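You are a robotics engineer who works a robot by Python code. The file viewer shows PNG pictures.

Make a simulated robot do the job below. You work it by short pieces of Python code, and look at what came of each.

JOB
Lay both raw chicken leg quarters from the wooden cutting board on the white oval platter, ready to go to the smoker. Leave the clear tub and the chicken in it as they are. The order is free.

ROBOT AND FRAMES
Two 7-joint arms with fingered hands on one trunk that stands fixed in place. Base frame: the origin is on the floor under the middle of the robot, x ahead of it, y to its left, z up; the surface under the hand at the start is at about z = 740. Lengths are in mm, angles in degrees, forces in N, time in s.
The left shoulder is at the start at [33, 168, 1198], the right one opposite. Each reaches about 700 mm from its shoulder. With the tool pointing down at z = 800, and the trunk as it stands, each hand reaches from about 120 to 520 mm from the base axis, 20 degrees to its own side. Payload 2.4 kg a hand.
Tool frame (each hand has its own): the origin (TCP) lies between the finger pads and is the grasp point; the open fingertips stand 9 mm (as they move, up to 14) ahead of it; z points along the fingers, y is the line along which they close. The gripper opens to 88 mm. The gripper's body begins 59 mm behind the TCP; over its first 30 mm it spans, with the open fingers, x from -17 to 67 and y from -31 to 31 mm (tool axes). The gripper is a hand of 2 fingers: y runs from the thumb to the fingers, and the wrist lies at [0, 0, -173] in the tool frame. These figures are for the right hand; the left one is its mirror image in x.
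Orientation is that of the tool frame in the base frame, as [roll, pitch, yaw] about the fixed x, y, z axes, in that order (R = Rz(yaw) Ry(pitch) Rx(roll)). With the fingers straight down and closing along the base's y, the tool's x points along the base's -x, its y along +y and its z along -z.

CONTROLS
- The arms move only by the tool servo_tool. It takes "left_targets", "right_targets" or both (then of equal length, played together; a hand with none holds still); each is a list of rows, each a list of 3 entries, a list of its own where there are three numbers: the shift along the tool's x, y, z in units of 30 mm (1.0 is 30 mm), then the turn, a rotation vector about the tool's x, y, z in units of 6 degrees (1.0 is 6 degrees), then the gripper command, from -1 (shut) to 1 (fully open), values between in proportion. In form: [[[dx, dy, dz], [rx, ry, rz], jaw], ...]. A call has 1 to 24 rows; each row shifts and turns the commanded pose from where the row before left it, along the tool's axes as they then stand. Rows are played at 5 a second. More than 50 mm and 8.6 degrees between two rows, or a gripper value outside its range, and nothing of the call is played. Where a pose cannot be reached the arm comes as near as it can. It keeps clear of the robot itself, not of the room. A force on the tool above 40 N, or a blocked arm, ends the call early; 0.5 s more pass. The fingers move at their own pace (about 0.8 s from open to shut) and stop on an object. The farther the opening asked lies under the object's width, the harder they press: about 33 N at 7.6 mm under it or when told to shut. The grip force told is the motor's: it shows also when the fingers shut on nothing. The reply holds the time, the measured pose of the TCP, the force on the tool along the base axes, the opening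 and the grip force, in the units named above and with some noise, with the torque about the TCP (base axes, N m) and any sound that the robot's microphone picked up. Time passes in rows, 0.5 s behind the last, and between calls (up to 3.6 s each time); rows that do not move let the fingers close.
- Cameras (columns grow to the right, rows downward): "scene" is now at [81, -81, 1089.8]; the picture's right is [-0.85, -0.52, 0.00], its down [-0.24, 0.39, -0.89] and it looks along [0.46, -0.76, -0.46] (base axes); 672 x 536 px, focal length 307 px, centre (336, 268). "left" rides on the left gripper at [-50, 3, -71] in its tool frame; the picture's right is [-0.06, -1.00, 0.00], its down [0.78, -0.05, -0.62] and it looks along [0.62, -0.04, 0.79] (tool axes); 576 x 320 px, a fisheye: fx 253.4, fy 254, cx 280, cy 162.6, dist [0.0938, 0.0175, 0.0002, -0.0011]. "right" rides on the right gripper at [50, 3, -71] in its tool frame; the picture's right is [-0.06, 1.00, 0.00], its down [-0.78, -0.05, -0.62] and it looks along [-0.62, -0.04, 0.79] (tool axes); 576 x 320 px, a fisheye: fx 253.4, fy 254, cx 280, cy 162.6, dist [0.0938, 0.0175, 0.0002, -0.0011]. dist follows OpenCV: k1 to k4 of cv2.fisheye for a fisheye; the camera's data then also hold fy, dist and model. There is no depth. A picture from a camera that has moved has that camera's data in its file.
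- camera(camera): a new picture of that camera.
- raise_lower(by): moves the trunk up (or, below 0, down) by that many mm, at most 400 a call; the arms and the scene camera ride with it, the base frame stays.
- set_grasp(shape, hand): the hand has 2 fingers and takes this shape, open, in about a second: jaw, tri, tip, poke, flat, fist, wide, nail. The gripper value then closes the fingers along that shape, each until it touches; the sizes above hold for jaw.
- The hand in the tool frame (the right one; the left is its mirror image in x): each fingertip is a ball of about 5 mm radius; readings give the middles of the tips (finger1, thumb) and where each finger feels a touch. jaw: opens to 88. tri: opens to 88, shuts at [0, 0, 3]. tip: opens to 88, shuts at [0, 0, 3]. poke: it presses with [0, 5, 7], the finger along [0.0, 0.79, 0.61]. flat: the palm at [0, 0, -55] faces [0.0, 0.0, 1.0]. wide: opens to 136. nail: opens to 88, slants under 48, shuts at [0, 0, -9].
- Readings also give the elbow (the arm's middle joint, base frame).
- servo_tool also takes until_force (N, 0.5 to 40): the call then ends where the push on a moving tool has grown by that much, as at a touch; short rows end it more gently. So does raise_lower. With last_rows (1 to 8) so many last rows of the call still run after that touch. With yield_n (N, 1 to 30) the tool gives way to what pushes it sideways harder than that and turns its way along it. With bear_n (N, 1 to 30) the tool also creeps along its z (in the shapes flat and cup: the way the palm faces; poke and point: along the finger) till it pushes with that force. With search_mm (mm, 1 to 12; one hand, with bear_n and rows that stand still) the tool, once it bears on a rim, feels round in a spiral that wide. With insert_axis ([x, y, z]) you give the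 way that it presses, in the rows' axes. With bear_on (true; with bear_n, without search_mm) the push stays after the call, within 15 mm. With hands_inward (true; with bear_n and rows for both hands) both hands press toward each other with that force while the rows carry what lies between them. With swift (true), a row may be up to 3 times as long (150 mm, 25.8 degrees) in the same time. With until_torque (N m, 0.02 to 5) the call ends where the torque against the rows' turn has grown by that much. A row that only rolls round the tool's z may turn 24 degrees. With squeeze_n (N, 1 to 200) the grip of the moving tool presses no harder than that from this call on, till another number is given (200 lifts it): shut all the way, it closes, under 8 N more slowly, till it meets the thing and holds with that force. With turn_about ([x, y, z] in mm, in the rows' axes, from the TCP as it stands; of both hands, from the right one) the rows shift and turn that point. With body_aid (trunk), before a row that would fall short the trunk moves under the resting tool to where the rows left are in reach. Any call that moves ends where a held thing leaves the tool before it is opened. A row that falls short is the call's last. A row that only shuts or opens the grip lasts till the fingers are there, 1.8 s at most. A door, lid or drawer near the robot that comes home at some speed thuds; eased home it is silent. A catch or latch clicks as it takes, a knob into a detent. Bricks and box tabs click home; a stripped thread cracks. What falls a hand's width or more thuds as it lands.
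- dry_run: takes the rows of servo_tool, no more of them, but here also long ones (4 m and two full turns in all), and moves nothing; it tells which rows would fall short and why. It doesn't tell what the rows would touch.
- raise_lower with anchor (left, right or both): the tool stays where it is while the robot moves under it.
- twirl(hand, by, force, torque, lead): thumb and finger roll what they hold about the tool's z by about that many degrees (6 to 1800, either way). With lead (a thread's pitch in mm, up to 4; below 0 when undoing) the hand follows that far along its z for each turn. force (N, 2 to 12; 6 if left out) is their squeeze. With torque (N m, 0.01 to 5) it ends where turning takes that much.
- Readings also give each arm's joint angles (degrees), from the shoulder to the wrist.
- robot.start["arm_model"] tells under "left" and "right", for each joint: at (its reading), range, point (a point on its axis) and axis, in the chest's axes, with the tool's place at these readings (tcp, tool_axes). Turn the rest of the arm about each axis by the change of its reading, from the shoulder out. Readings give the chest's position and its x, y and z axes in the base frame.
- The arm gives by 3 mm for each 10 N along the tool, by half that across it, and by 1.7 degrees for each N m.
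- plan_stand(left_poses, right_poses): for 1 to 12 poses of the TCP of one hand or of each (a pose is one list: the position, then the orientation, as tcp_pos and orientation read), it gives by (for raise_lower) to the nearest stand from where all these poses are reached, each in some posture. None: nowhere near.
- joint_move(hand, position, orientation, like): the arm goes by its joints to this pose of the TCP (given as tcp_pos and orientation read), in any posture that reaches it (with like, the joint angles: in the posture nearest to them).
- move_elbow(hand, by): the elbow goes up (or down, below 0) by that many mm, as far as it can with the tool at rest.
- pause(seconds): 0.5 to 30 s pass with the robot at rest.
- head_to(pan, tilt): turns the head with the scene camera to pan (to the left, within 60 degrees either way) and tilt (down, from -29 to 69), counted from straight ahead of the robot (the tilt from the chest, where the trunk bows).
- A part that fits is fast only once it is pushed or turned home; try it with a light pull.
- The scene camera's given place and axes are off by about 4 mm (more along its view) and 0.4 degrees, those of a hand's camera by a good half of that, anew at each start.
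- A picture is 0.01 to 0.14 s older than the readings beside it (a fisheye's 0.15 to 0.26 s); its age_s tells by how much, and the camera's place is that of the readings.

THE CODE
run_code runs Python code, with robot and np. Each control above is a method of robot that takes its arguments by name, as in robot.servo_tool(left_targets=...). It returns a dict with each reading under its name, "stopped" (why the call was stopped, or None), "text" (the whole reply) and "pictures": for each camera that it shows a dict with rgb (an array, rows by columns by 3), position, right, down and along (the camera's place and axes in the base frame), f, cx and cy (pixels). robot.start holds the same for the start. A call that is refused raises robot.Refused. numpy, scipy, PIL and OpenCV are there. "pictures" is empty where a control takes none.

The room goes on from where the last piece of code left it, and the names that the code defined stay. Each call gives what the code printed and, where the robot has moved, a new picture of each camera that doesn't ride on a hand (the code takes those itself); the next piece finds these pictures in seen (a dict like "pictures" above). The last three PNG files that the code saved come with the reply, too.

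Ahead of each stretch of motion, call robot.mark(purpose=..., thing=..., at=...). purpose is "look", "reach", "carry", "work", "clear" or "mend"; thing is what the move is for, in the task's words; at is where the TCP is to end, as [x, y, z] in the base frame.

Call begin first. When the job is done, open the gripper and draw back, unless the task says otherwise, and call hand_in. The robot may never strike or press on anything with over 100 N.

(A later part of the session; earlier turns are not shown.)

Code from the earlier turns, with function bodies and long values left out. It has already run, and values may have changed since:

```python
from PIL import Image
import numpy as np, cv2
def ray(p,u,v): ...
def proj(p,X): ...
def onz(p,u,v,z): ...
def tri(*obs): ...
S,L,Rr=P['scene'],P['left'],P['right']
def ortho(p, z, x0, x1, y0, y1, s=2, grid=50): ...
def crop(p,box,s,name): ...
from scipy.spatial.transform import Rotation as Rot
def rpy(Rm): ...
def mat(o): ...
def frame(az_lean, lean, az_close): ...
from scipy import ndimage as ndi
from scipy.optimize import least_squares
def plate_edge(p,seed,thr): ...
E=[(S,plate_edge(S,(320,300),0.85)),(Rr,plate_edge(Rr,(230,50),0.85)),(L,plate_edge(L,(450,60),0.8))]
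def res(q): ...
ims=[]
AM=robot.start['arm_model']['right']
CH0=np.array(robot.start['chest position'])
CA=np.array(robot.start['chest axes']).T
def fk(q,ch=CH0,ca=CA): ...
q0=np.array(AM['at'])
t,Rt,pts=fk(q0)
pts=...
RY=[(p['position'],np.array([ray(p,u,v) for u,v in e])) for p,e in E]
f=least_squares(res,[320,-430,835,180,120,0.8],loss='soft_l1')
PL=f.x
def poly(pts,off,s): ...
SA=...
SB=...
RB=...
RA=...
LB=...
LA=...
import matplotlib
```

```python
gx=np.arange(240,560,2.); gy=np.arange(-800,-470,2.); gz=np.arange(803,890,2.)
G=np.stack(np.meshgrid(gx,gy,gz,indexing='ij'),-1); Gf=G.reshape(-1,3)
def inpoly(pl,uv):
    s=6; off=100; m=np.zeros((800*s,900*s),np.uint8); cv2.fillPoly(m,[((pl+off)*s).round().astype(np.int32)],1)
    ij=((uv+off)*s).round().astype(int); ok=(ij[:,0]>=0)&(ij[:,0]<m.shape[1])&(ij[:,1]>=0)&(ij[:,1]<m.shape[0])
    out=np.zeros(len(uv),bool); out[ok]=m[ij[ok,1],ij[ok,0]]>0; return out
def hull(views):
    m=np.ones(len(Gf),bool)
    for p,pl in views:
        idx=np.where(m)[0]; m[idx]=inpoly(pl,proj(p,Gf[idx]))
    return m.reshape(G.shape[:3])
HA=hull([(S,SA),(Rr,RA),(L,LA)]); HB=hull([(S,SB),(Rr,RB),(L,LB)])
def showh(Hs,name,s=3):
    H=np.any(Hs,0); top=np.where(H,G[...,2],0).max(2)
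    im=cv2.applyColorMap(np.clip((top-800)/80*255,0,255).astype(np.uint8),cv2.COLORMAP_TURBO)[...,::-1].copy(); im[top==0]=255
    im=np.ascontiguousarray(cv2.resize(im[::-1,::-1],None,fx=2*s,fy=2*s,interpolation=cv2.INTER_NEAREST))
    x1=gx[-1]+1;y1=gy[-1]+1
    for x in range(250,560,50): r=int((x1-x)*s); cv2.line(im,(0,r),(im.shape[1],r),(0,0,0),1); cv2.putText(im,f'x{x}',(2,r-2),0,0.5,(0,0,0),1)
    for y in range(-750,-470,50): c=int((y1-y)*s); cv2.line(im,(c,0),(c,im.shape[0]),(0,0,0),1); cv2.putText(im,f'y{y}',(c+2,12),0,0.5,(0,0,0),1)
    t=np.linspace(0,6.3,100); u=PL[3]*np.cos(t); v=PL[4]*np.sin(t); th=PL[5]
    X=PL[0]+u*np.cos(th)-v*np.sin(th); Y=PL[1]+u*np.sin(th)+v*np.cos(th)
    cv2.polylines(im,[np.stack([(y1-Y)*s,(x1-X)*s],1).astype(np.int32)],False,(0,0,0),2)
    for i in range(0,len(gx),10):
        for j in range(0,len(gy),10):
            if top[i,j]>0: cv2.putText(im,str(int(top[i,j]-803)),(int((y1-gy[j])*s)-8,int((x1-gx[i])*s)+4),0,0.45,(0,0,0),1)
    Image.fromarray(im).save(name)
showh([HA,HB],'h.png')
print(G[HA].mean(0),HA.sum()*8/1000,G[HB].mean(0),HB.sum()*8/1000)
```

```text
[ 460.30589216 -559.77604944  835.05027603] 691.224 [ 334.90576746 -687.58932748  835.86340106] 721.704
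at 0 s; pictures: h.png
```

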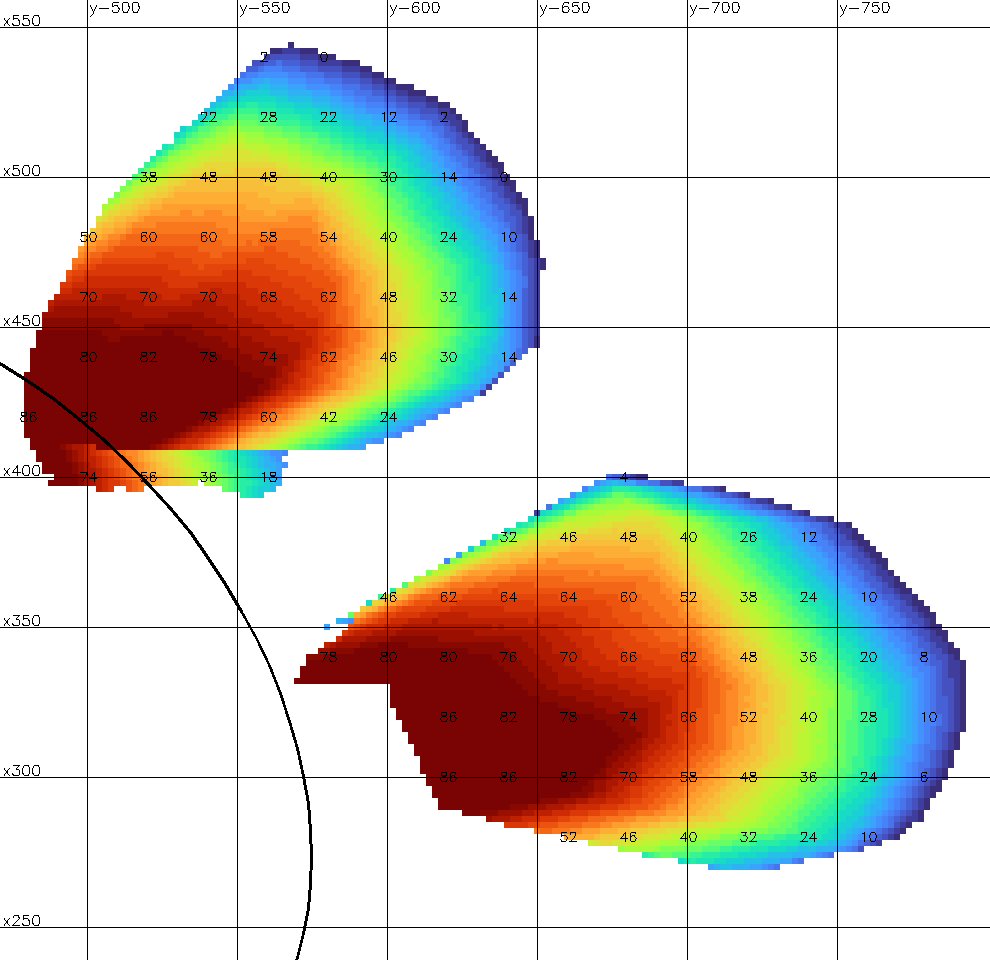

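```python
RNG=np.array(AM['range'])
def ik(pos,Rm,qs,ch=CH0,elb=None,w=0.02):
    def r(q):
        t,Rt,pts=fk(q,ch)
        e=[t-pos,3*np.degrees(Rot.from_matrix(Rm.T@Rt).as_rotvec()),w*(q-qs)]
        if elb is not None: e.append([0.05*(pts[3][2]-elb)])
        return np.concatenate(e)
    f=least_squares(r,np.clip(qs,RNG[:,0]+1.1,RNG[:,1]-1.1),bounds=(RNG[:,0]+1,RNG[:,1]-1))
    t,Rt,pts=fk(f.x,ch)
    return f.x,np.linalg.norm(t-pos),pts
RH=frame(-43,25,-133); PH=np.array([425,-535,1125.])
for qs in ([60,60,-28,30,96,-80,100],[90,45,-90,30,0,-80,100],[90,45,0,30,96,-80,100],[60,60,-28,30,96,-80,-80]):
    q,e,pts=ik(PH,RH,np.array(qs,float)); print(q.round(),round(e,1),pts[3].round(),pts[5].round())
print(rpy(RH))
def rows_to(p0,R0,way,jaw,step=45,ang=8,n=None):
    # way: list of (pos,R); straight pieces
    rows=[]; p=np.array(p0,float); Rc=R0
    for k,(p1,R1) in enumerate(way):
        p1=np.array(p1,float); rv=Rot.from_matrix(Rc.T@R1).as_rotvec()
        m=max(1,int(np.ceil(max(np.linalg.norm(p1-p)/step,np.degrees(np.linalg.norm(rv))/ang)))) if n is None else n[k]
        d=(p1-p)/m
        for i in range(m):
            rows.append([(Rc.T@d/30).tolist(),(np.degrees(rv)/m/6).tolist(),jaw])
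            Rc=Rc@Rot.from_rotvec(rv/m).as_matrix()
        p=p1
    return rows
p0=np.array(robot.start['right_tcp_pos']); R0=mat(robot.start['right_orientation'])
mid=((p0+PH)/2,frame(-43,12,-21.5))
rows=rows_to(p0,R0,[mid,(PH,RH)],1.0,ang=12); print(len(rows))
print(robot.dry_run(right_targets=rows)['text'])
print('tub',[onz(S,u,v,745).round() for u,v in ((122,318),(100,347),(60,365),(10,372))], tri((S,95,176),(Rr,440,275)))
```

```text
[ 76.  67. -40.  63.  55. -94. 117.] 0.0 [ 153. -410. 1182.] [ 371. -485. 1282.]
[ 89.  71. -63.  63.  65. -88. 120.] 0.0 [ 143. -416. 1203.] [ 371. -485. 1282.]
[ 71.  65. -32.  63.  50. -96. 115.] 0.0 [ 159. -407. 1173.] [ 371. -485. 1282.]
[  64.   56.   -8.   63.   31. -104.  107.] 0.0 [ 182. -388. 1148.] [ 371. -485. 1282.]
[180. -25. -43.]
20
every row is in reach
right fingertips at the last pose, as now bent (base frame): [[392.0, -570.0, 1122.0], [458.0, -498.0, 1123.0]]
tub [array([ 665., -270.,  745.]), array([ 612., -210.,  745.]), array([ 620., -158.,  745.]), array([ 666., -114.,  745.])] (array([ 465.5, -216.6, 1063.4]), [35.5, 35.5])
at 0 s; pictures: scene
```

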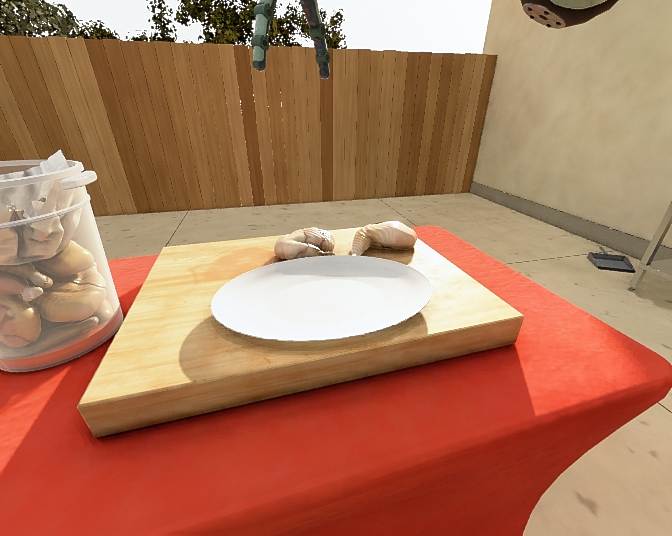

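```python
PH=np.array([443,-552,1120.])
q,e,pts=ik(PH,RH,np.array([76,67,-40,50,55,-90,117.])); print(q.round(),e)
def brief(r):
    print({k:r[k] for k in r if k.startswith('right_') or k in('stopped','time_s','chest position','chest axes','left_tcp_pos','left_force')})
robot.mark(purpose='reach',thing='folded chicken leg quarter on the cutting board',at=PH.tolist())
r=robot.joint_move(hand='right',position=PH.tolist(),orientation=rpy(RH).round(2).tolist(),like=q.round(1).tolist())
print(r['text'])
R1=robot.camera(camera='right')['pictures']['right']
crop(R1,(0,0,576,320),2,'r1.png')
Image.fromarray(ortho(R1,830,240,560,-800,-470,s=3)).save('o1.png')
```

```text
[ 82.  62. -43.  49.  51. -90. 110.] 0.0031477411745224914
time_s: 3.9
left_tcp_pos: [351.7, -63.4, 1208.6]
left_orientation: [179.9, -0.1, 180.0]
left_force: [-0.2, -1.1, 0.1]
left_ft_torque: [0.02, -0.01, 0.0]
left_finger_gap: 88.0
left_grasp_force: 0.0
left_shape: jaw
left_fingertips: [[0.8, 49.5, 3.2], [0.4, -50.1, 2.4]]
left_joint angles: [106.3, 3.3, -66.9, 81.4, -79.4, 115.1, -6.9]
left_elbow: [295.4, 157.3, 1270.4]
right_tcp_pos: [443.3, -551.7, 1120.6]
right_orientation: [-179.7, -25.0, -43.1]
right_force: [0.4, -0.1, 0.4]
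right_ft_torque: [0.0, 0.02, 0.0]
right_finger_gap: 88.2
right_grasp_force: 0.1
right_shape: jaw
right_fingertips: [[0.5, 49.5, 4.0], [-0.7, -49.6, 3.0]]
right_joint angles: [78.1, 61.8, -36.5, 52.7, 48.0, -92.4, 110.5]
right_elbow: [175.4, -398.2, 1183.9]
trunk travel left (down, up): [-428.0, 422.0]
chest position: [17.3, -1.8, 1199.6]
chest axes: [[0.9985, 0.0001, -0.0556], [0.0, 1.0, 0.002], [0.0556, -0.002, 0.9985]]
head pan, tilt: [-58.5, 27.0]
at 4 s; pictures: scene, r1.png, o1.png
```

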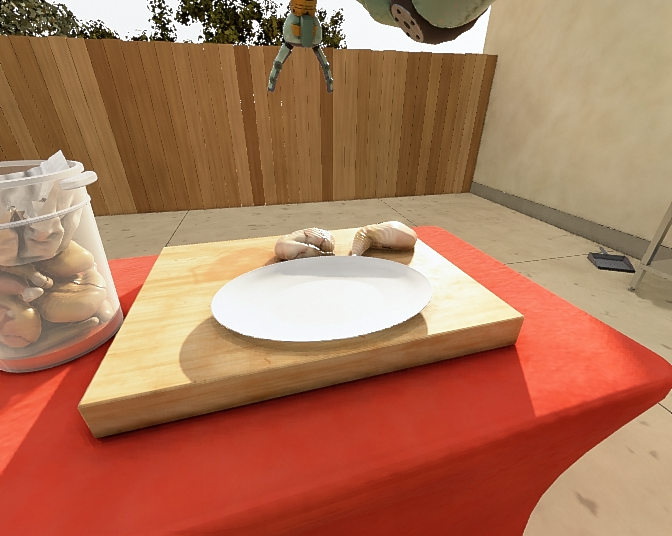

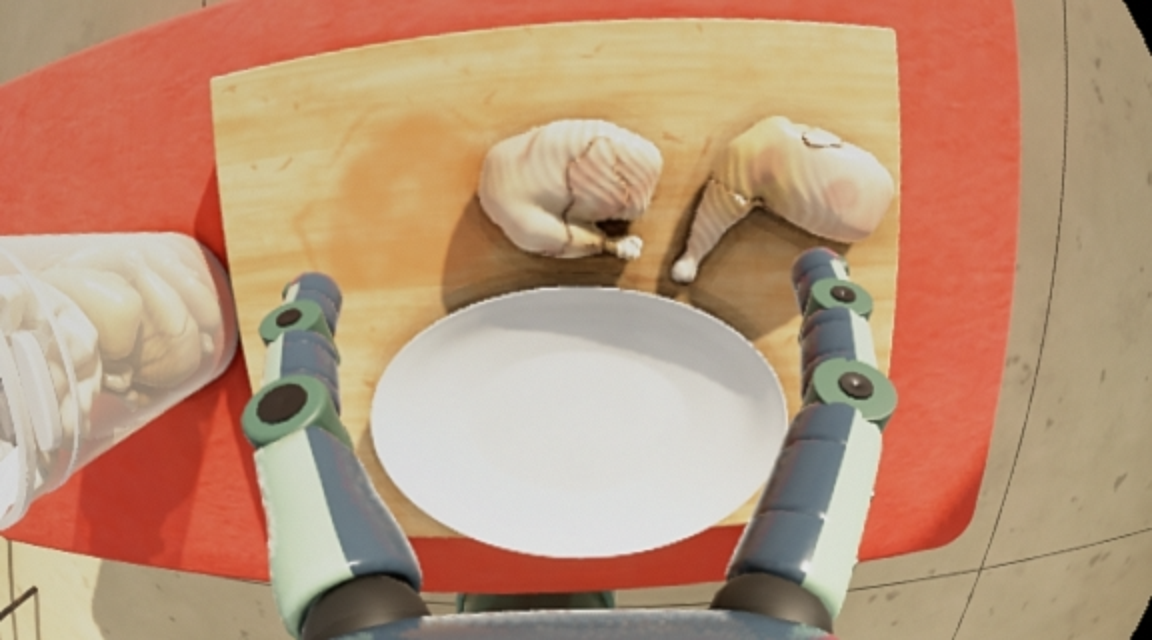

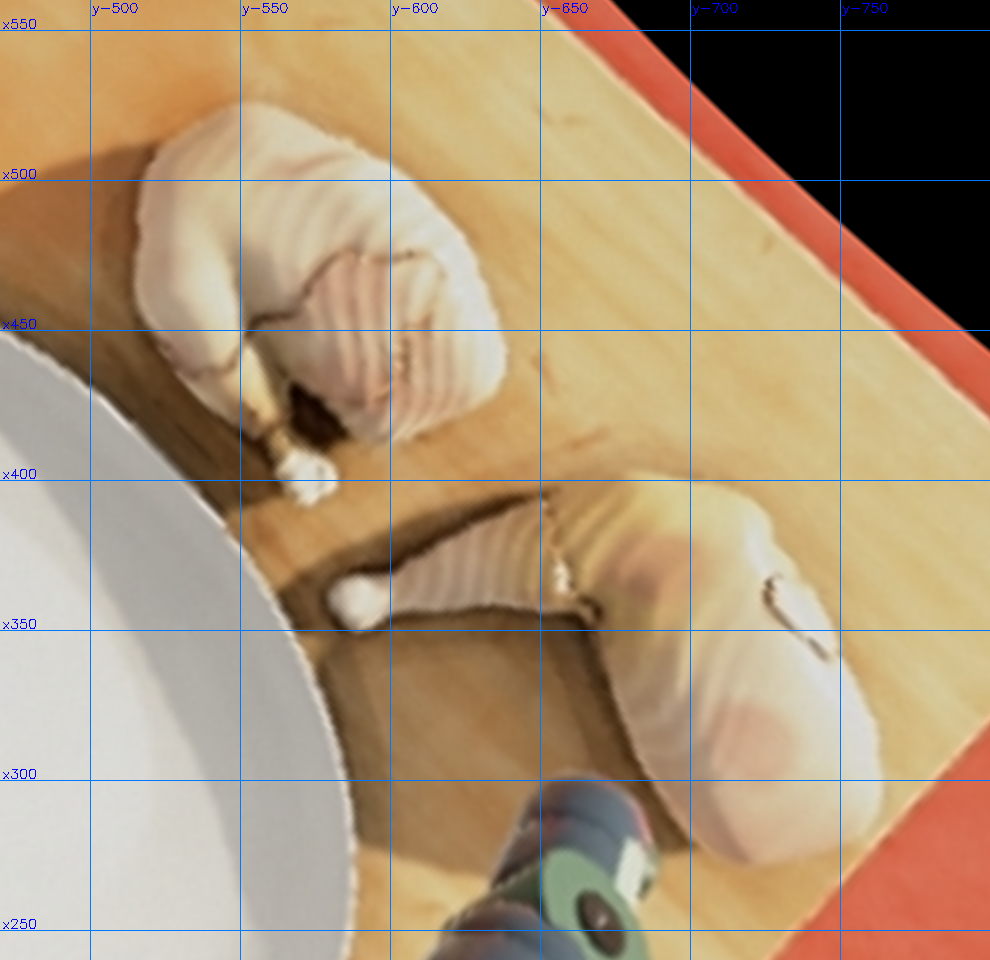

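```python
crop(R1,(230,45,460,160),6,'c1.png')
print('farleft',tri((S,165,247),(Rr,263.5,229),(R1,105,38.7)))
print('farleft',tri((Rr,263.5,229),(R1,105,38.7)))
print('farright',tri((Rr,37.3,102.7),(R1,447,14)))
print('boneA',tri((Rr,157.5,101),(R1,314.5,123),(L,520.3,38)), tri((Rr,157.5,101),(R1,314.5,123)))
print('boneB',tri((Rr,143.5,76.5),(R1,342,135),(L,517.5,57.5)),tri((Rr,143.5,76.5),(R1,342,135)))
def opoly(pts,p=None,z=830,x1=560,y1=-470,s=3):
    return proj(p,np.array([[x1-r/s,y1-c/s,z] for c,r in pts]))
A1=opoly([(245,100),(290,112),(340,140),(400,170),(450,220),(485,280),(506,350),(500,395),(450,425),(400,442),(350,440),(335,470),(338,490),(305,505),(278,480),(265,445),(215,410),(170,360),(138,300),(135,230),(148,170),(200,122)],R1)
B1=opoly([(330,600),(345,575),(385,575),(450,535),(540,497),(600,478),(660,474),(720,487),(760,512),(785,565),(830,630),(865,690),(880,750),(882,810),(850,845),(770,863),(725,860),(685,825),(645,760),(615,680),(595,625),(550,610),(450,608),(395,615),(360,632),(335,620)],R1)
HA=hull([(S,SA),(Rr,RA),(L,LA),(R1,A1)]); HB=hull([(S,SB),(Rr,RB),(L,LB),(R1,B1)])
showh([HA,HB],'h.png')
print(G[HA].mean(0),HA.sum()*8/1000,G[HB].mean(0),HB.sum()*8/1000)
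e=plate_edge(R1,(290,210),0.85); e=e[(e[:,0]<380)]
E.append((R1,e))
RY=[(p['position'],np.array([ray(p,u,v) for u,v in e])) for p,e in (E[1],E[2],E[3])]
f=least_squares(res,[320,-430,835,180,120,0.8],loss='soft_l1'); print(f.x.round(1),np.degrees(f.x[5]),np.abs(f.fun).mean())
```

```text
farleft (array([ 768.3, -431.4,  804. ]), [4.4, 7.2, 3.6])
farleft (array([ 785. , -427.8,  787.8]), [1.5, 1.5])
farright (array([ 369.4, -871.5,  796.6]), [3.1, 3.1])
boneA (array([ 399. , -572.1,  808.2]), [3.6, 1.1, 3.6]) (array([ 400.2, -572.1,  812.6]), [1.3, 1.3])
boneB (array([ 354.9, -589.1,  804.1]), [2.8, 3.0, 0.6]) (array([ 355. , -589. ,  805.5]), [2.8, 2.8])
[ 464.12532498 -569.27379796  830.47902897] 510.8 [ 339.89746411 -699.7213358   828.39245403] 479.832
[ 3.205e+02 -4.328e+02  8.210e+02  1.778e+02  1.245e+02  8.000e-01] 44.11953151267771 1.6499631559071364
at 4 s; pictures: c1.png, h.png
```

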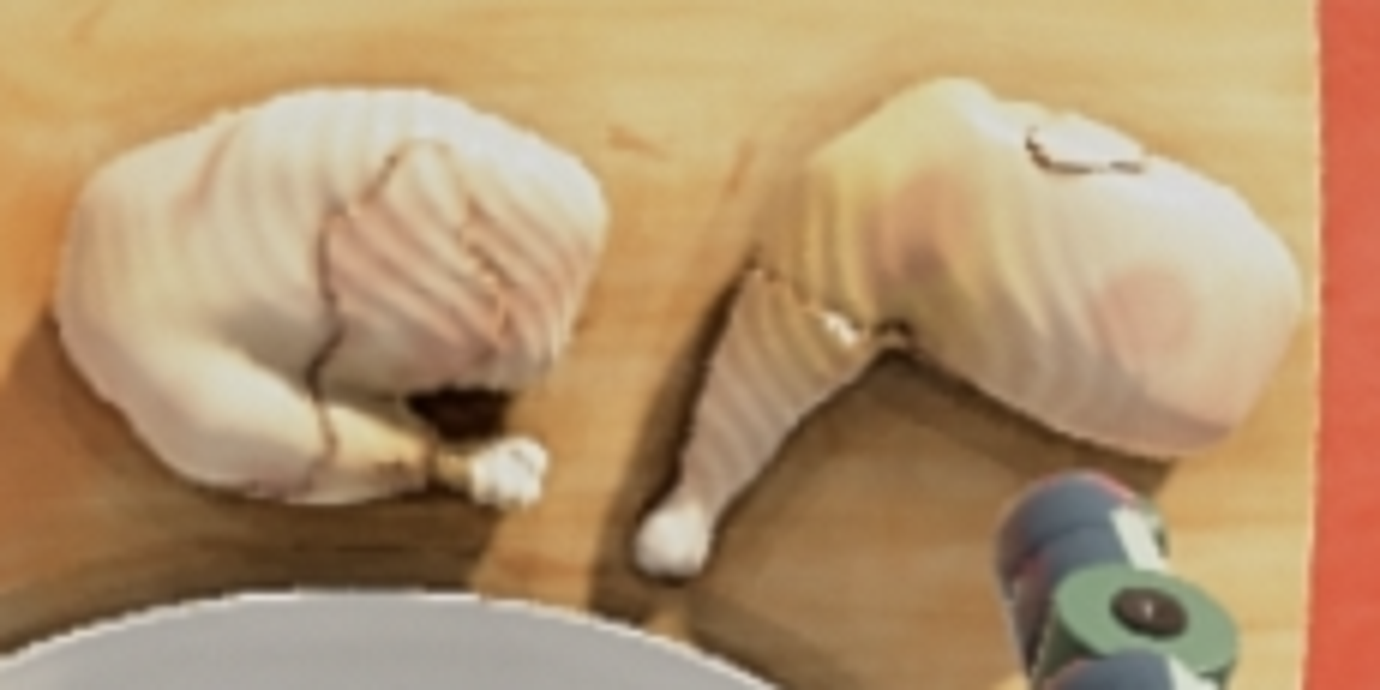

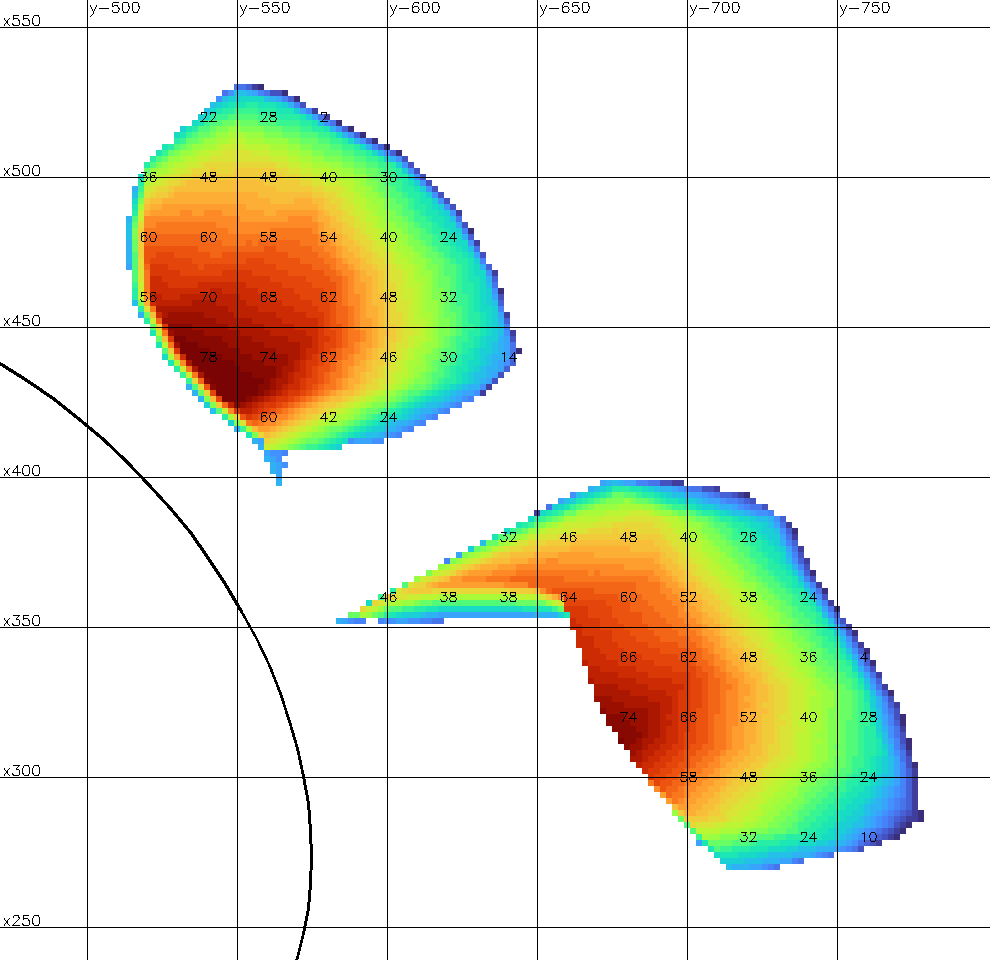

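```python
S1=seen['scene']
def tile(items,name,h=12,s=10,cols=5):
    T=[]
    for lab,p,u,v in items:
        u=int(round(u)); v=int(round(v))
        im=np.array(Image.fromarray(p['rgb']).crop((u-h,v-h,u+h+1,v+h+1)).resize(((2*h+1)*s,)*2,Image.BICUBIC))
        c=h*s+s//2
        cv2.drawMarker(im,(c,c),(0,0,255),cv2.MARKER_CROSS,14,1); cv2.putText(im,f'{lab} {u},{v}',(3,15),0,0.55,(0,0,255),2)
        T.append(im)
    while len(T)%cols: T.append(T[0]*0)
    Image.fromarray(np.vstack([np.hstack(T[i:i+cols]) for i in range(0,len(T),cols)])).save(name)
tile([('S nl',S,79,406),('S fl',S,165,247),('S nr',S,523,316),('S nlb',S,97,437),('S nrb',S,515,344),
      ('R nl',Rr,410,106),('R fl',Rr,263,229),('R fr',Rr,37,102),('L nr',L,454,165),('R1 fl',R1,105,38),
      ('R1 fr',R1,447,14),('S t1',S,259,66),('S t2',S,324,74),('S1 t1',S1,271,88),('S1 t2',S1,330,89),
      ('L t',L,513,158),('L t',L,567,163),('R1 t',R1,157,148),('R1 t',R1,410,136),('R1 bone',R1,314,123)],'t.png')
for nm,p,r0 in (('S',S,robot.start),('S1',S1,r),('L',L,robot.start),('R1',R1,r)):
    tips=np.array(r0['right_tcp_pos'])+np.array(r0['right_fingertips'])@mat(r0['right_orientation']).T
    print(nm,proj(p,tips).round(1))
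r_h=r
```

```text
S [[255.4  68.7]
 [321.2  77. ]]
S1 [[327.3  93. ]
 [268.6  91.4]]
L [[519.  158.8]
 [571.4 164. ]]
R1 [[405.6 133.7]
 [150.6 151.1]]
at 4 s; pictures: t.png
```

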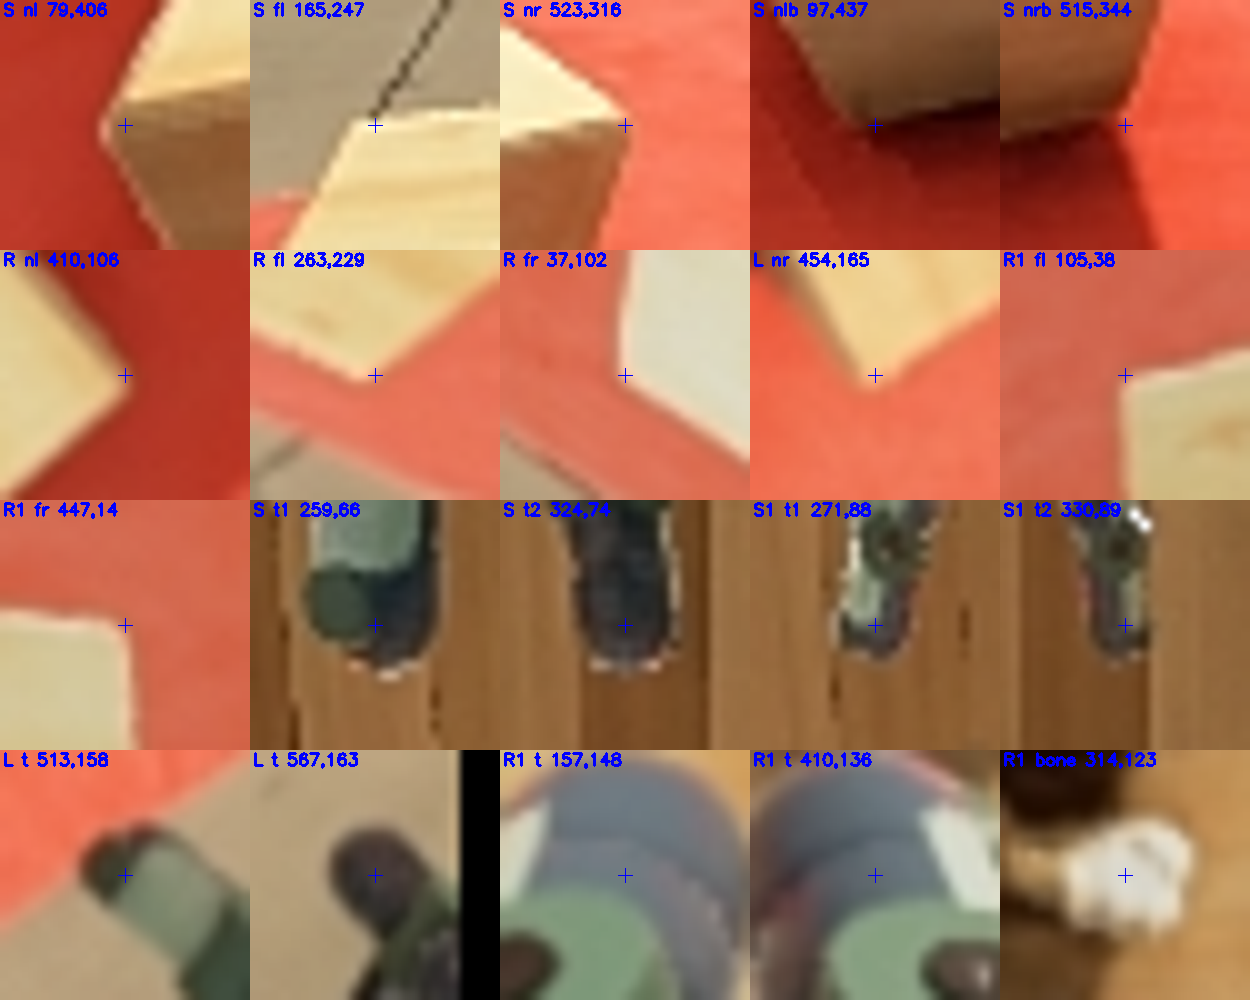

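```python
def adj(p,d):
    q=dict(p); B=np.stack([p['right'],p['down'],p['along']],1)
    B2=B@Rot.from_rotvec(np.radians(d[3:6])).as_matrix()
    q['position']=p['position']+B@d[:3]; q['right'],q['down'],q['along']=B2.T; return q
def rays(p,e):
    x=(e[:,0]-p['cx'])/p['f']; y=(e[:,1]-p['cy'])/p.get('fy',p['f'])
    if p.get('model')=='fisheye':
        td=np.hypot(x,y); k=p['dist']; t=td.copy()
        for _ in range(8): t-=(t*(1+k[0]*t**2+k[1]*t**4+k[2]*t**6+k[3]*t**8)-td)/(1+3*k[0]*t**2+5*k[1]*t**4+7*k[2]*t**6+9*k[3]*t**8)
        d=np.stack([x/td*np.sin(t),y/td*np.sin(t),np.cos(t)],1)
    else: d=np.stack([x,y,np.ones_like(x)],1)
    return d@np.stack([p['right'],p['down'],p['along']])
def tips_of(r0): return np.array(r0['right_tcp_pos'])+np.array(r0['right_fingertips'])@mat(r0['right_orientation']).T
def ba(x,ret=False):
    dS,dL,dR=x[0:6],x[6:12],x[12:18]; bx,by,bth,bl,bw,bz=x[18:24]; pl=x[24:30]; bA=x[30:33]; bB=x[33:36]; tz=x[36]
    s,s1,l,r0,r1=adj(S,dS),adj(S1,dS),adj(L,dL),adj(Rr,dR),adj(R1,dR)
    u=np.array([np.cos(bth),np.sin(bth),0]); v=np.array([np.sin(bth),-np.cos(bth),0]); c=np.array([bx,by,bz])
    nl,fl,nr,fr=c+u*bl-v*bw,c+u*bl+v*bw,c-u*bl-v*bw,c-u*bl+v*bw
    o=[]
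    for p,X,uv in ((s,nl,(77.3,405)),(s,fl,(163,246.5)),(s,nr,(523.3,315.5)),(r0,nl,(410.5,107.2)),(r0,fl,(262.3,229.8)),(r0,fr,(36.3,102.3)),(l,nr,(453.8,166.5)),(r1,fl,(104.3,38.5)),(r1,fr,(447,13.5)),
                   (s,[nl[0],nl[1],tz],(95.5,437.3)),(s,[nr[0],nr[1],tz],(514.3,343.7)),
                   (r0,bA,(157,100.7)),(r1,bA,(314.3,123)),(l,bA,(520.2,37.5)),(r0,bB,(142.5,75.5)),(r1,bB,(341.8,134.5))):
        o.append((proj(p,X)-uv)/0.7)
    o.append((proj(s,tips_of(robot.start))-np.array([(259.5,66),(324,73.5)])).ravel()/1.2)
    o.append((proj(s1,tips_of(r_h))-np.array([(329.5,89.3),(270.8,88.3)])).ravel()/1.0)
    o.append((proj(l,tips_of(robot.start))-np.array([(513,157),(567,162.5)])).ravel()/2.0)
    for p,(_,e) in zip((s,r0,l,r1),E):
        d=rays(p,e[::3].astype(float)); X=p['position']+d*((pl[2]-p['position'][2])/d[:,2])[:,None]; th=pl[5]
        a=(X[:,0]-pl[0])*np.cos(th)+(X[:,1]-pl[1])*np.sin(th); b=-(X[:,0]-pl[0])*np.sin(th)+(X[:,1]-pl[1])*np.cos(th)
        o.append((np.hypot(a/pl[3],b/pl[4])-1)*150/3)
    o+= [dS/np.array([3,3,4,.4,.4,.4]),dL/np.array([2.5]*3+[.35]*3),dR/np.array([2.5]*3+[.35]*3)]
    return np.concatenate([np.ravel(k) for k in o])
x0=np.r_[np.zeros(18),[405,-495,0.82,295,220,797],[320,-430,828,178,124,0.78],[400,-572,810],[355,-589,806],740]
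f=least_squares(ba,x0,loss='soft_l1'); X=f.x; np.set_printoptions(suppress=True,linewidth=160)
print(X[:18].reshape(3,6).round(2)); print('board',X[18:24].round(2),'plate',X[24:30].round(2),'bones',X[30:36].round(1),'table',X[36]); print(f.fun[:44].round(1), np.abs(f.fun).mean())
cov=np.linalg.inv(f.jac.T@f.jac); print(np.sqrt(np.diag(cov))[18:].round(1))
dS,dL,dR=X[0:6],X[6:12],X[12:18]; PL=X[24:30]; ZB=X[23]
gz=np.arange(round(ZB),880,2.); G=np.stack(np.meshgrid(gx,gy,gz,indexing='ij'),-1); Gf=G.reshape(-1,3)
Sa,La,Ra,R1a=adj(S,dS),adj(L,dL),adj(Rr,dR),adj(R1,dR)
HA=hull([(Sa,SA),(Ra,RA),(La,LA),(R1a,A1)]); HB=hull([(Sa,SB),(Ra,RB),(La,LB),(R1a,B1)])
showh([HA,HB],'h.png')
print(G[HA].mean(0),HA.sum()*8/1000,G[HB].mean(0),HB.sum()*8/1000)
```

```text
[[-2.24  0.04 -0.22 -0.48 -0.19  0.01]
 [ 1.73  0.6  -2.03  0.12  0.39  0.35]
 [ 0.25  2.   -1.18  0.12 -0.15 -0.13]]
board [ 407.7  -499.24    0.83  301.33  224.87  799.36] plate [ 321.67 -434.29  828.71  175.16  122.01    0.78] bones [ 399.7 -571.7  816.8  354.6 -589.8  807.9] table 742.865458756704
[-0.2 -0.1 -0.2  0.3  0.4  0.3  0.4  0.3  0.1  0.2 -0.7 -0.2 -1.5 -0.1  0.4  0.4 -0.1 -0.6  0.4 -0.1 -0.6 -0.4  0.1 -0.1  0.2  0.1  0.2 -0.3 -0.5 -0.3 -0.5
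 -0.  -0.6 -0.6  0.2  0.   0.   0.4 -0.1 -0.1  0.5  0.1 -0.2 -0.2] 0.34118125635963353
[0.8 1.2 0.  2.2 1.3 2.4 0.8 0.8 1.9 1.3 0.7 0.  0.9 1.4 2.9 1.1 1.6 3.4 2.8]
[ 463.70227369 -570.3605365   827.56244787] 585.128 [ 339.56529887 -700.46485413  826.16511426] 572.016
at 4 s; pictures: h.png
```

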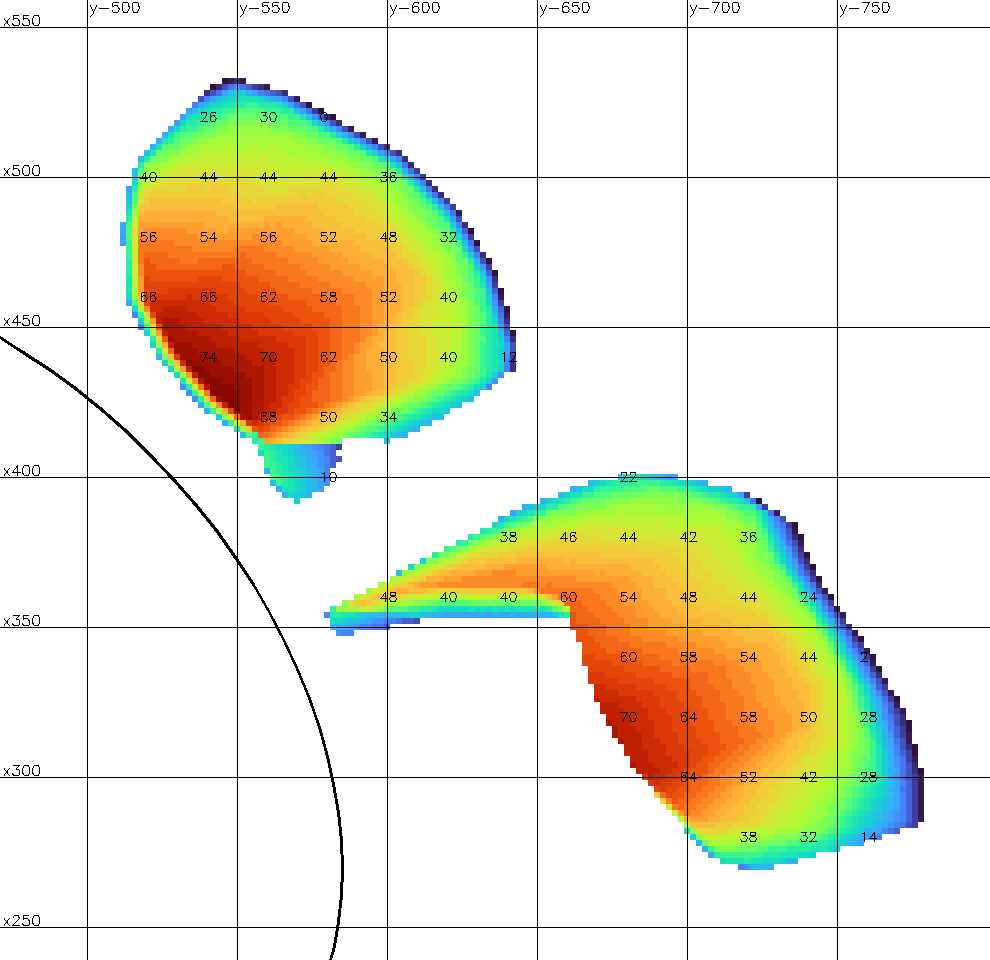

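```python
robot.mark(purpose='reach',thing='folded chicken leg quarter on the cutting board',at=[443,-552,920])
r=robot.raise_lower(by=-200); brief(r); r_2=r
R2=adj(robot.camera(camera='right')['pictures']['right'],dR)
S2=adj(robot.camera(camera='scene')['pictures']['scene'],dS)
crop(R2,(0,0,576,320),2,'r2.png')
Image.fromarray(ortho(R2,822,240,560,-800,-470,s=3)).save('o2.png')
crop(S2,(250,40,450,190),6,'s2.png')
print(S2['position'],R2['position'])
```

```text
{'stopped': None, 'time_s': 7.0, 'left_tcp_pos': [352.0, -61.9, 1010.4], 'left_force': [-0.5, -0.6, 0.3], 'right_tcp_pos': [442.5, -552.4, 920.6], 'right_orientation': [-180.0, -24.7, -43.0], 'right_force': [-0.3, -0.1, 0.8], 'right_ft_torque': [0.02, 0.0, 0.01], 'right_finger_gap': 88.2, 'right_grasp_force': 0.1, 'right_shape': 'jaw', 'right_fingertips': [[0.5, 49.5, 4.0], [-0.7, -49.6, 3.0]], 'right_joint angles': [69.2, 57.7, -5.7, 63.0, 32.3, -103.3, 104.6], 'right_elbow': [201.0, -395.6, 944.1], 'chest position': [44.8, -1.5, 998.6], 'chest axes': [[0.9859, 0.0003, -0.1673], [0.0, 1.0, 0.002], [0.1673, -0.0019, 0.9859]]}
[ 89.6964375  -79.34404361 889.06377435] [ 449.93527589 -564.4007741  1008.60560198]
at 7 s; pictures: scene, r2.png, o2.png, s2.png
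```

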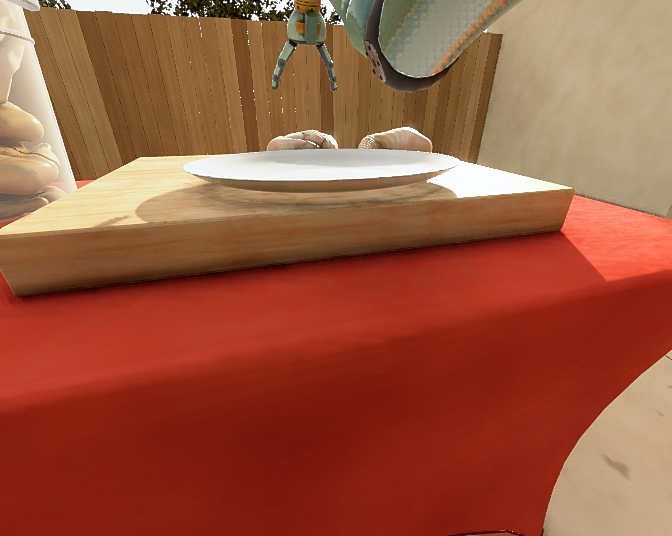

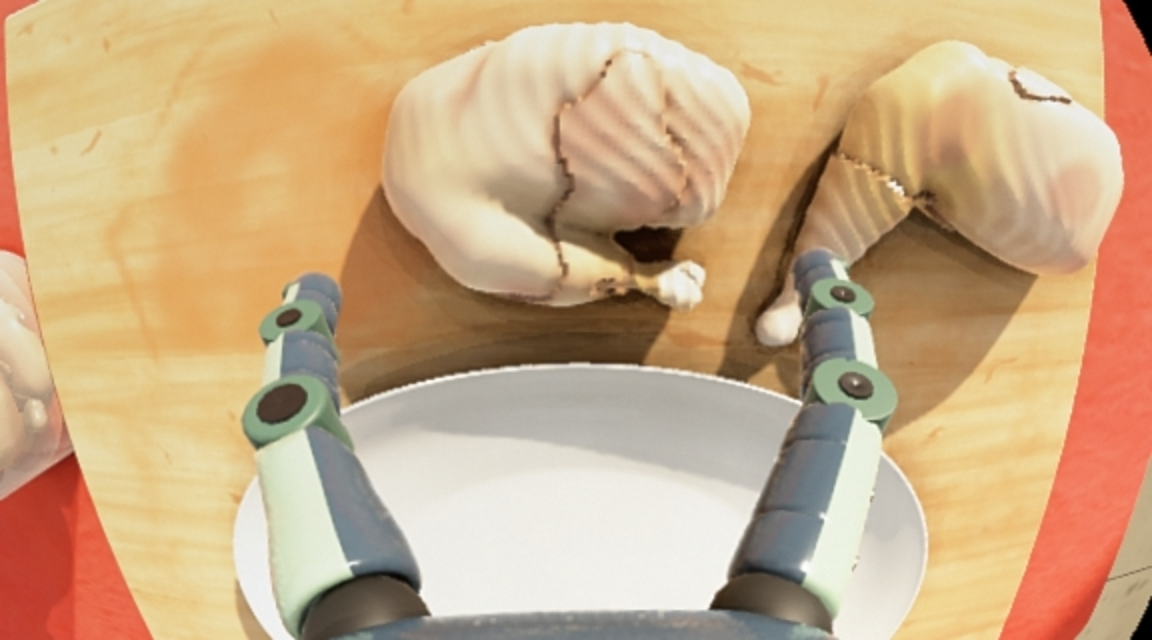

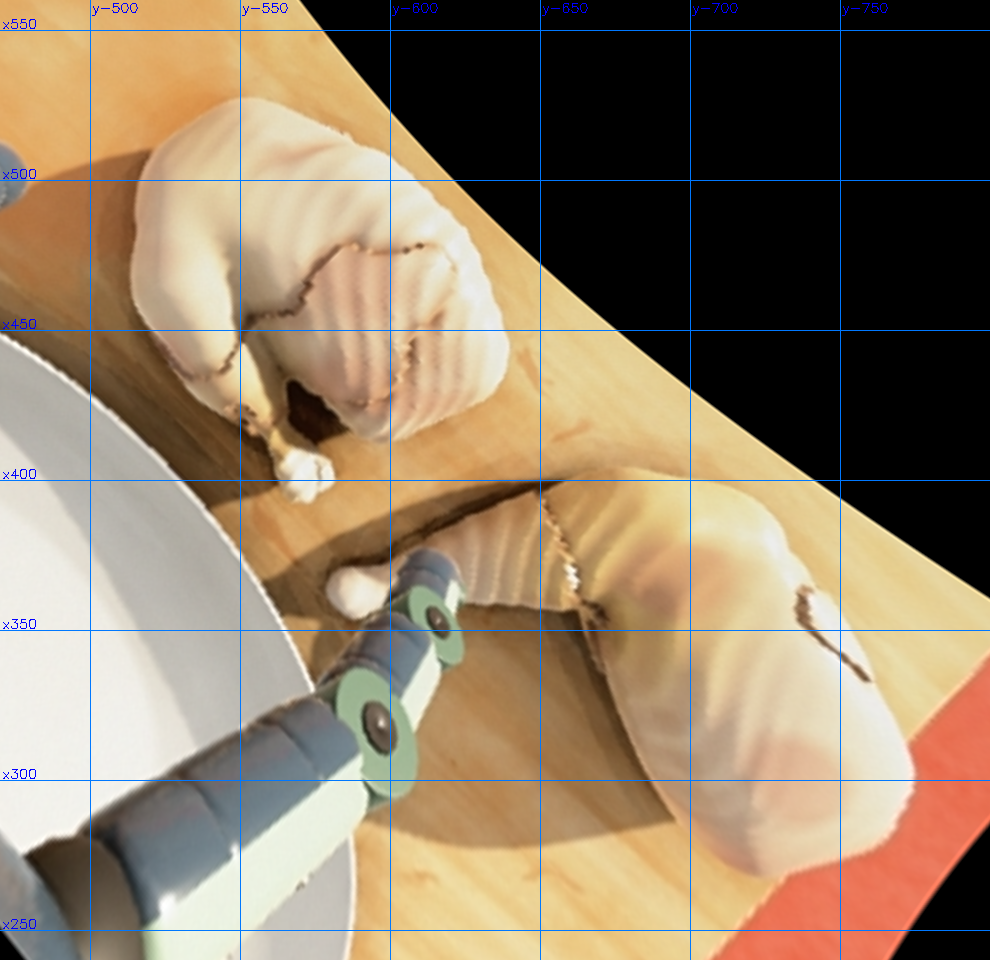

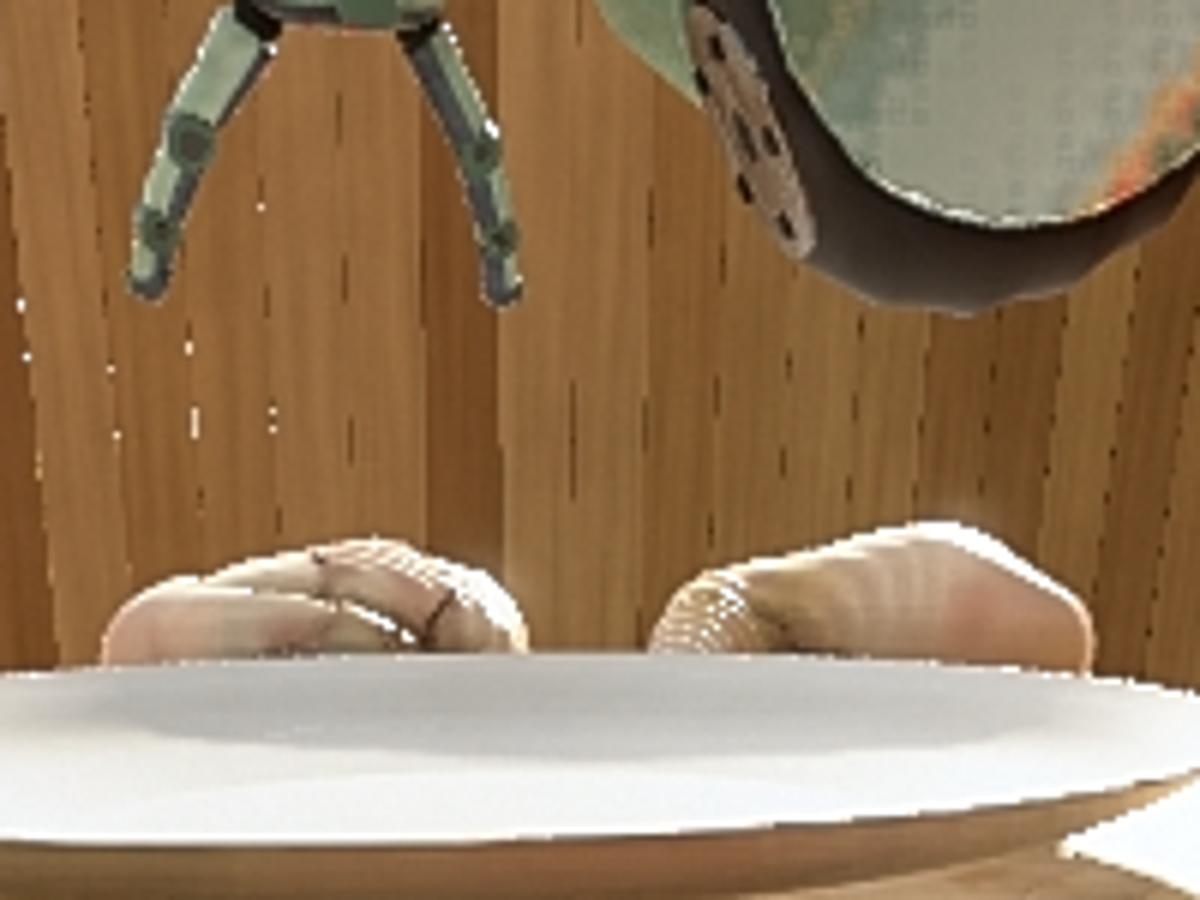

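```python
def oxy(pts,x1=560,y1=-470,s=3): return np.array([[x1-r/s,y1-c/s] for c,r in pts])
OA=oxy([(245,97),(275,101),(310,117),(350,136),(390,155),(425,185),(460,225),(487,275),(508,335),(506,375),(490,400),(440,422),(390,441),(355,437),(335,412),(305,385),(287,382),(286,420),(300,447),(330,458),(336,485),(305,502),(280,485),(272,455),(245,425),(200,392),(165,355),(140,310),(131,270),(134,215),(143,170),(170,135),(210,108)])
OB=opoly  # placeholder
OBxy=np.array([onz(R1a,u,v,824)[:2] for u,v in B1])
A2=proj(R2,np.c_[OA,np.full(len(OA),822)])
B2=opoly([(326,590),(345,567),(390,563),(450,525),(540,488),(600,468),(650,470),(720,483),(765,508),(790,560),(830,605),(875,680),(905,740),(916,780),(895,825),(840,858),(770,877),(730,868),(690,835),(645,765),(610,685),(580,615),(520,605),(450,602),(395,607),(360,620),(335,612)],R2,822)
S2A=poly([(102,655),(108,625),(135,595),(170,577),(200,575),(260,555),(320,548),(360,536),(400,540),(450,560),(490,580),(520,615),(530,655),(530,780),(102,780)],(250,40),6)
S2B=poly([(648,655),(660,615),(695,575),(740,562),(810,548),(880,530),(930,519),(970,523),(1020,555),(1075,590),(1095,620),(1093,680),(1093,780),(600,780),(600,670)],(250,40),6)
HA=hull([(Sa,SA),(Ra,RA),(La,LA),(R2,A2),(S2,S2A)]); HB=hull([(Sa,SB),(Ra,RB),(La,LB),(R1a,B1),(R2,B2),(S2,S2B)])
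showh([HA,HB],'h.png')
def inflate(O,zs):
    XY=G[:,:,0,:2]; m=np.zeros(XY.shape[:2],np.uint8)
    cv2.fillPoly(m,[(np.c_[(O[:,1]-gy[0])/2,(O[:,0]-gx[0])/2]*16).round().astype(np.int32)],1,shift=4)
    d=ndi.distance_transform_edt(m)*2-1; h=np.zeros(m.shape)
    for i,j in zip(*np.nonzero(m)):
        h=np.maximum(h,np.sqrt(np.maximum(d[i,j]**2-((XY-XY[i,j])**2).sum(-1),0)))
    h=np.minimum(h,zs*np.tanh(h/zs)*1.1)
    return (XY*h[...,None]).sum((0,1))/h.sum(), 2*h.sum()*4/1000
cA,vA=inflate(OA,28); cB,vB=inflate(OBxy,28); print(cA,vA,cB,vB)
def chord(O,c,az):
    d=np.array([np.cos(np.radians(az)),np.sin(np.radians(az))]); out=[]
    for a,b in zip(O,np.roll(O,-1,0)):
        t,s=np.linalg.solve(np.c_[d,a-b],a-c)
        if 0<=s<=1: out.append((t,np.degrees(np.arcsin(d@(b-a)/np.linalg.norm(b-a)))))
    out.sort(); return out[0],out[-1]
for O,c in ((OA,cA),(OBxy,cB)):
    for az in range(-90,-20,10):
        a,b=chord(O,c,az); print(az,'w',round(b[0]-a[0]),'near',np.round(a),'far',np.round(b))
print(proj(S2,tips_of(r_2)), (np.array([(503,288),(148,283)])/6+np.array([250,40])-0.5))
```

```text
[ 469.18502279 -572.38840108] 468.78464298771763 [ 339.17446477 -704.5586047 ] 448.61341727731354
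-90 w 118 near [-59. -13.] far [59. 28.]
-80 w 112 near [-57.  -3.] far [55. 18.]
-70 w 108 near [-55.  -9.] far [52. 21.]
-60 w 104 near [-55.   1.] far [50. 11.]
-50 w 102 near [-53.  -3.] far [48.  9.]
-40 w 101 near [-53.  -4.] far [48. -1.]
-30 w 101 near [-54.   6.] far [47.  5.]
-90 w 81 near [-31. -20.] far [50. 30.]
-80 w 76 near [-30. -10.] far [46. 20.]
-70 w 73 near [-30.  -1.] far [43. 15.]
-60 w 72 near [-30.   9.] far [42.  5.]
-50 w 73 near [-31.  19.] far [42. -5.]
-40 w 78 near [-34.  29.] far [ 44. -25.]
-30 w 86 near [-38.  39.] far [ 48. -35.]
[[333.47804213  88.30356244]
 [274.46808439  87.0416114 ]] [[333.33333333  87.5       ]
 [274.16666667  86.66666667]]
at 7 s; pictures: h.png
```

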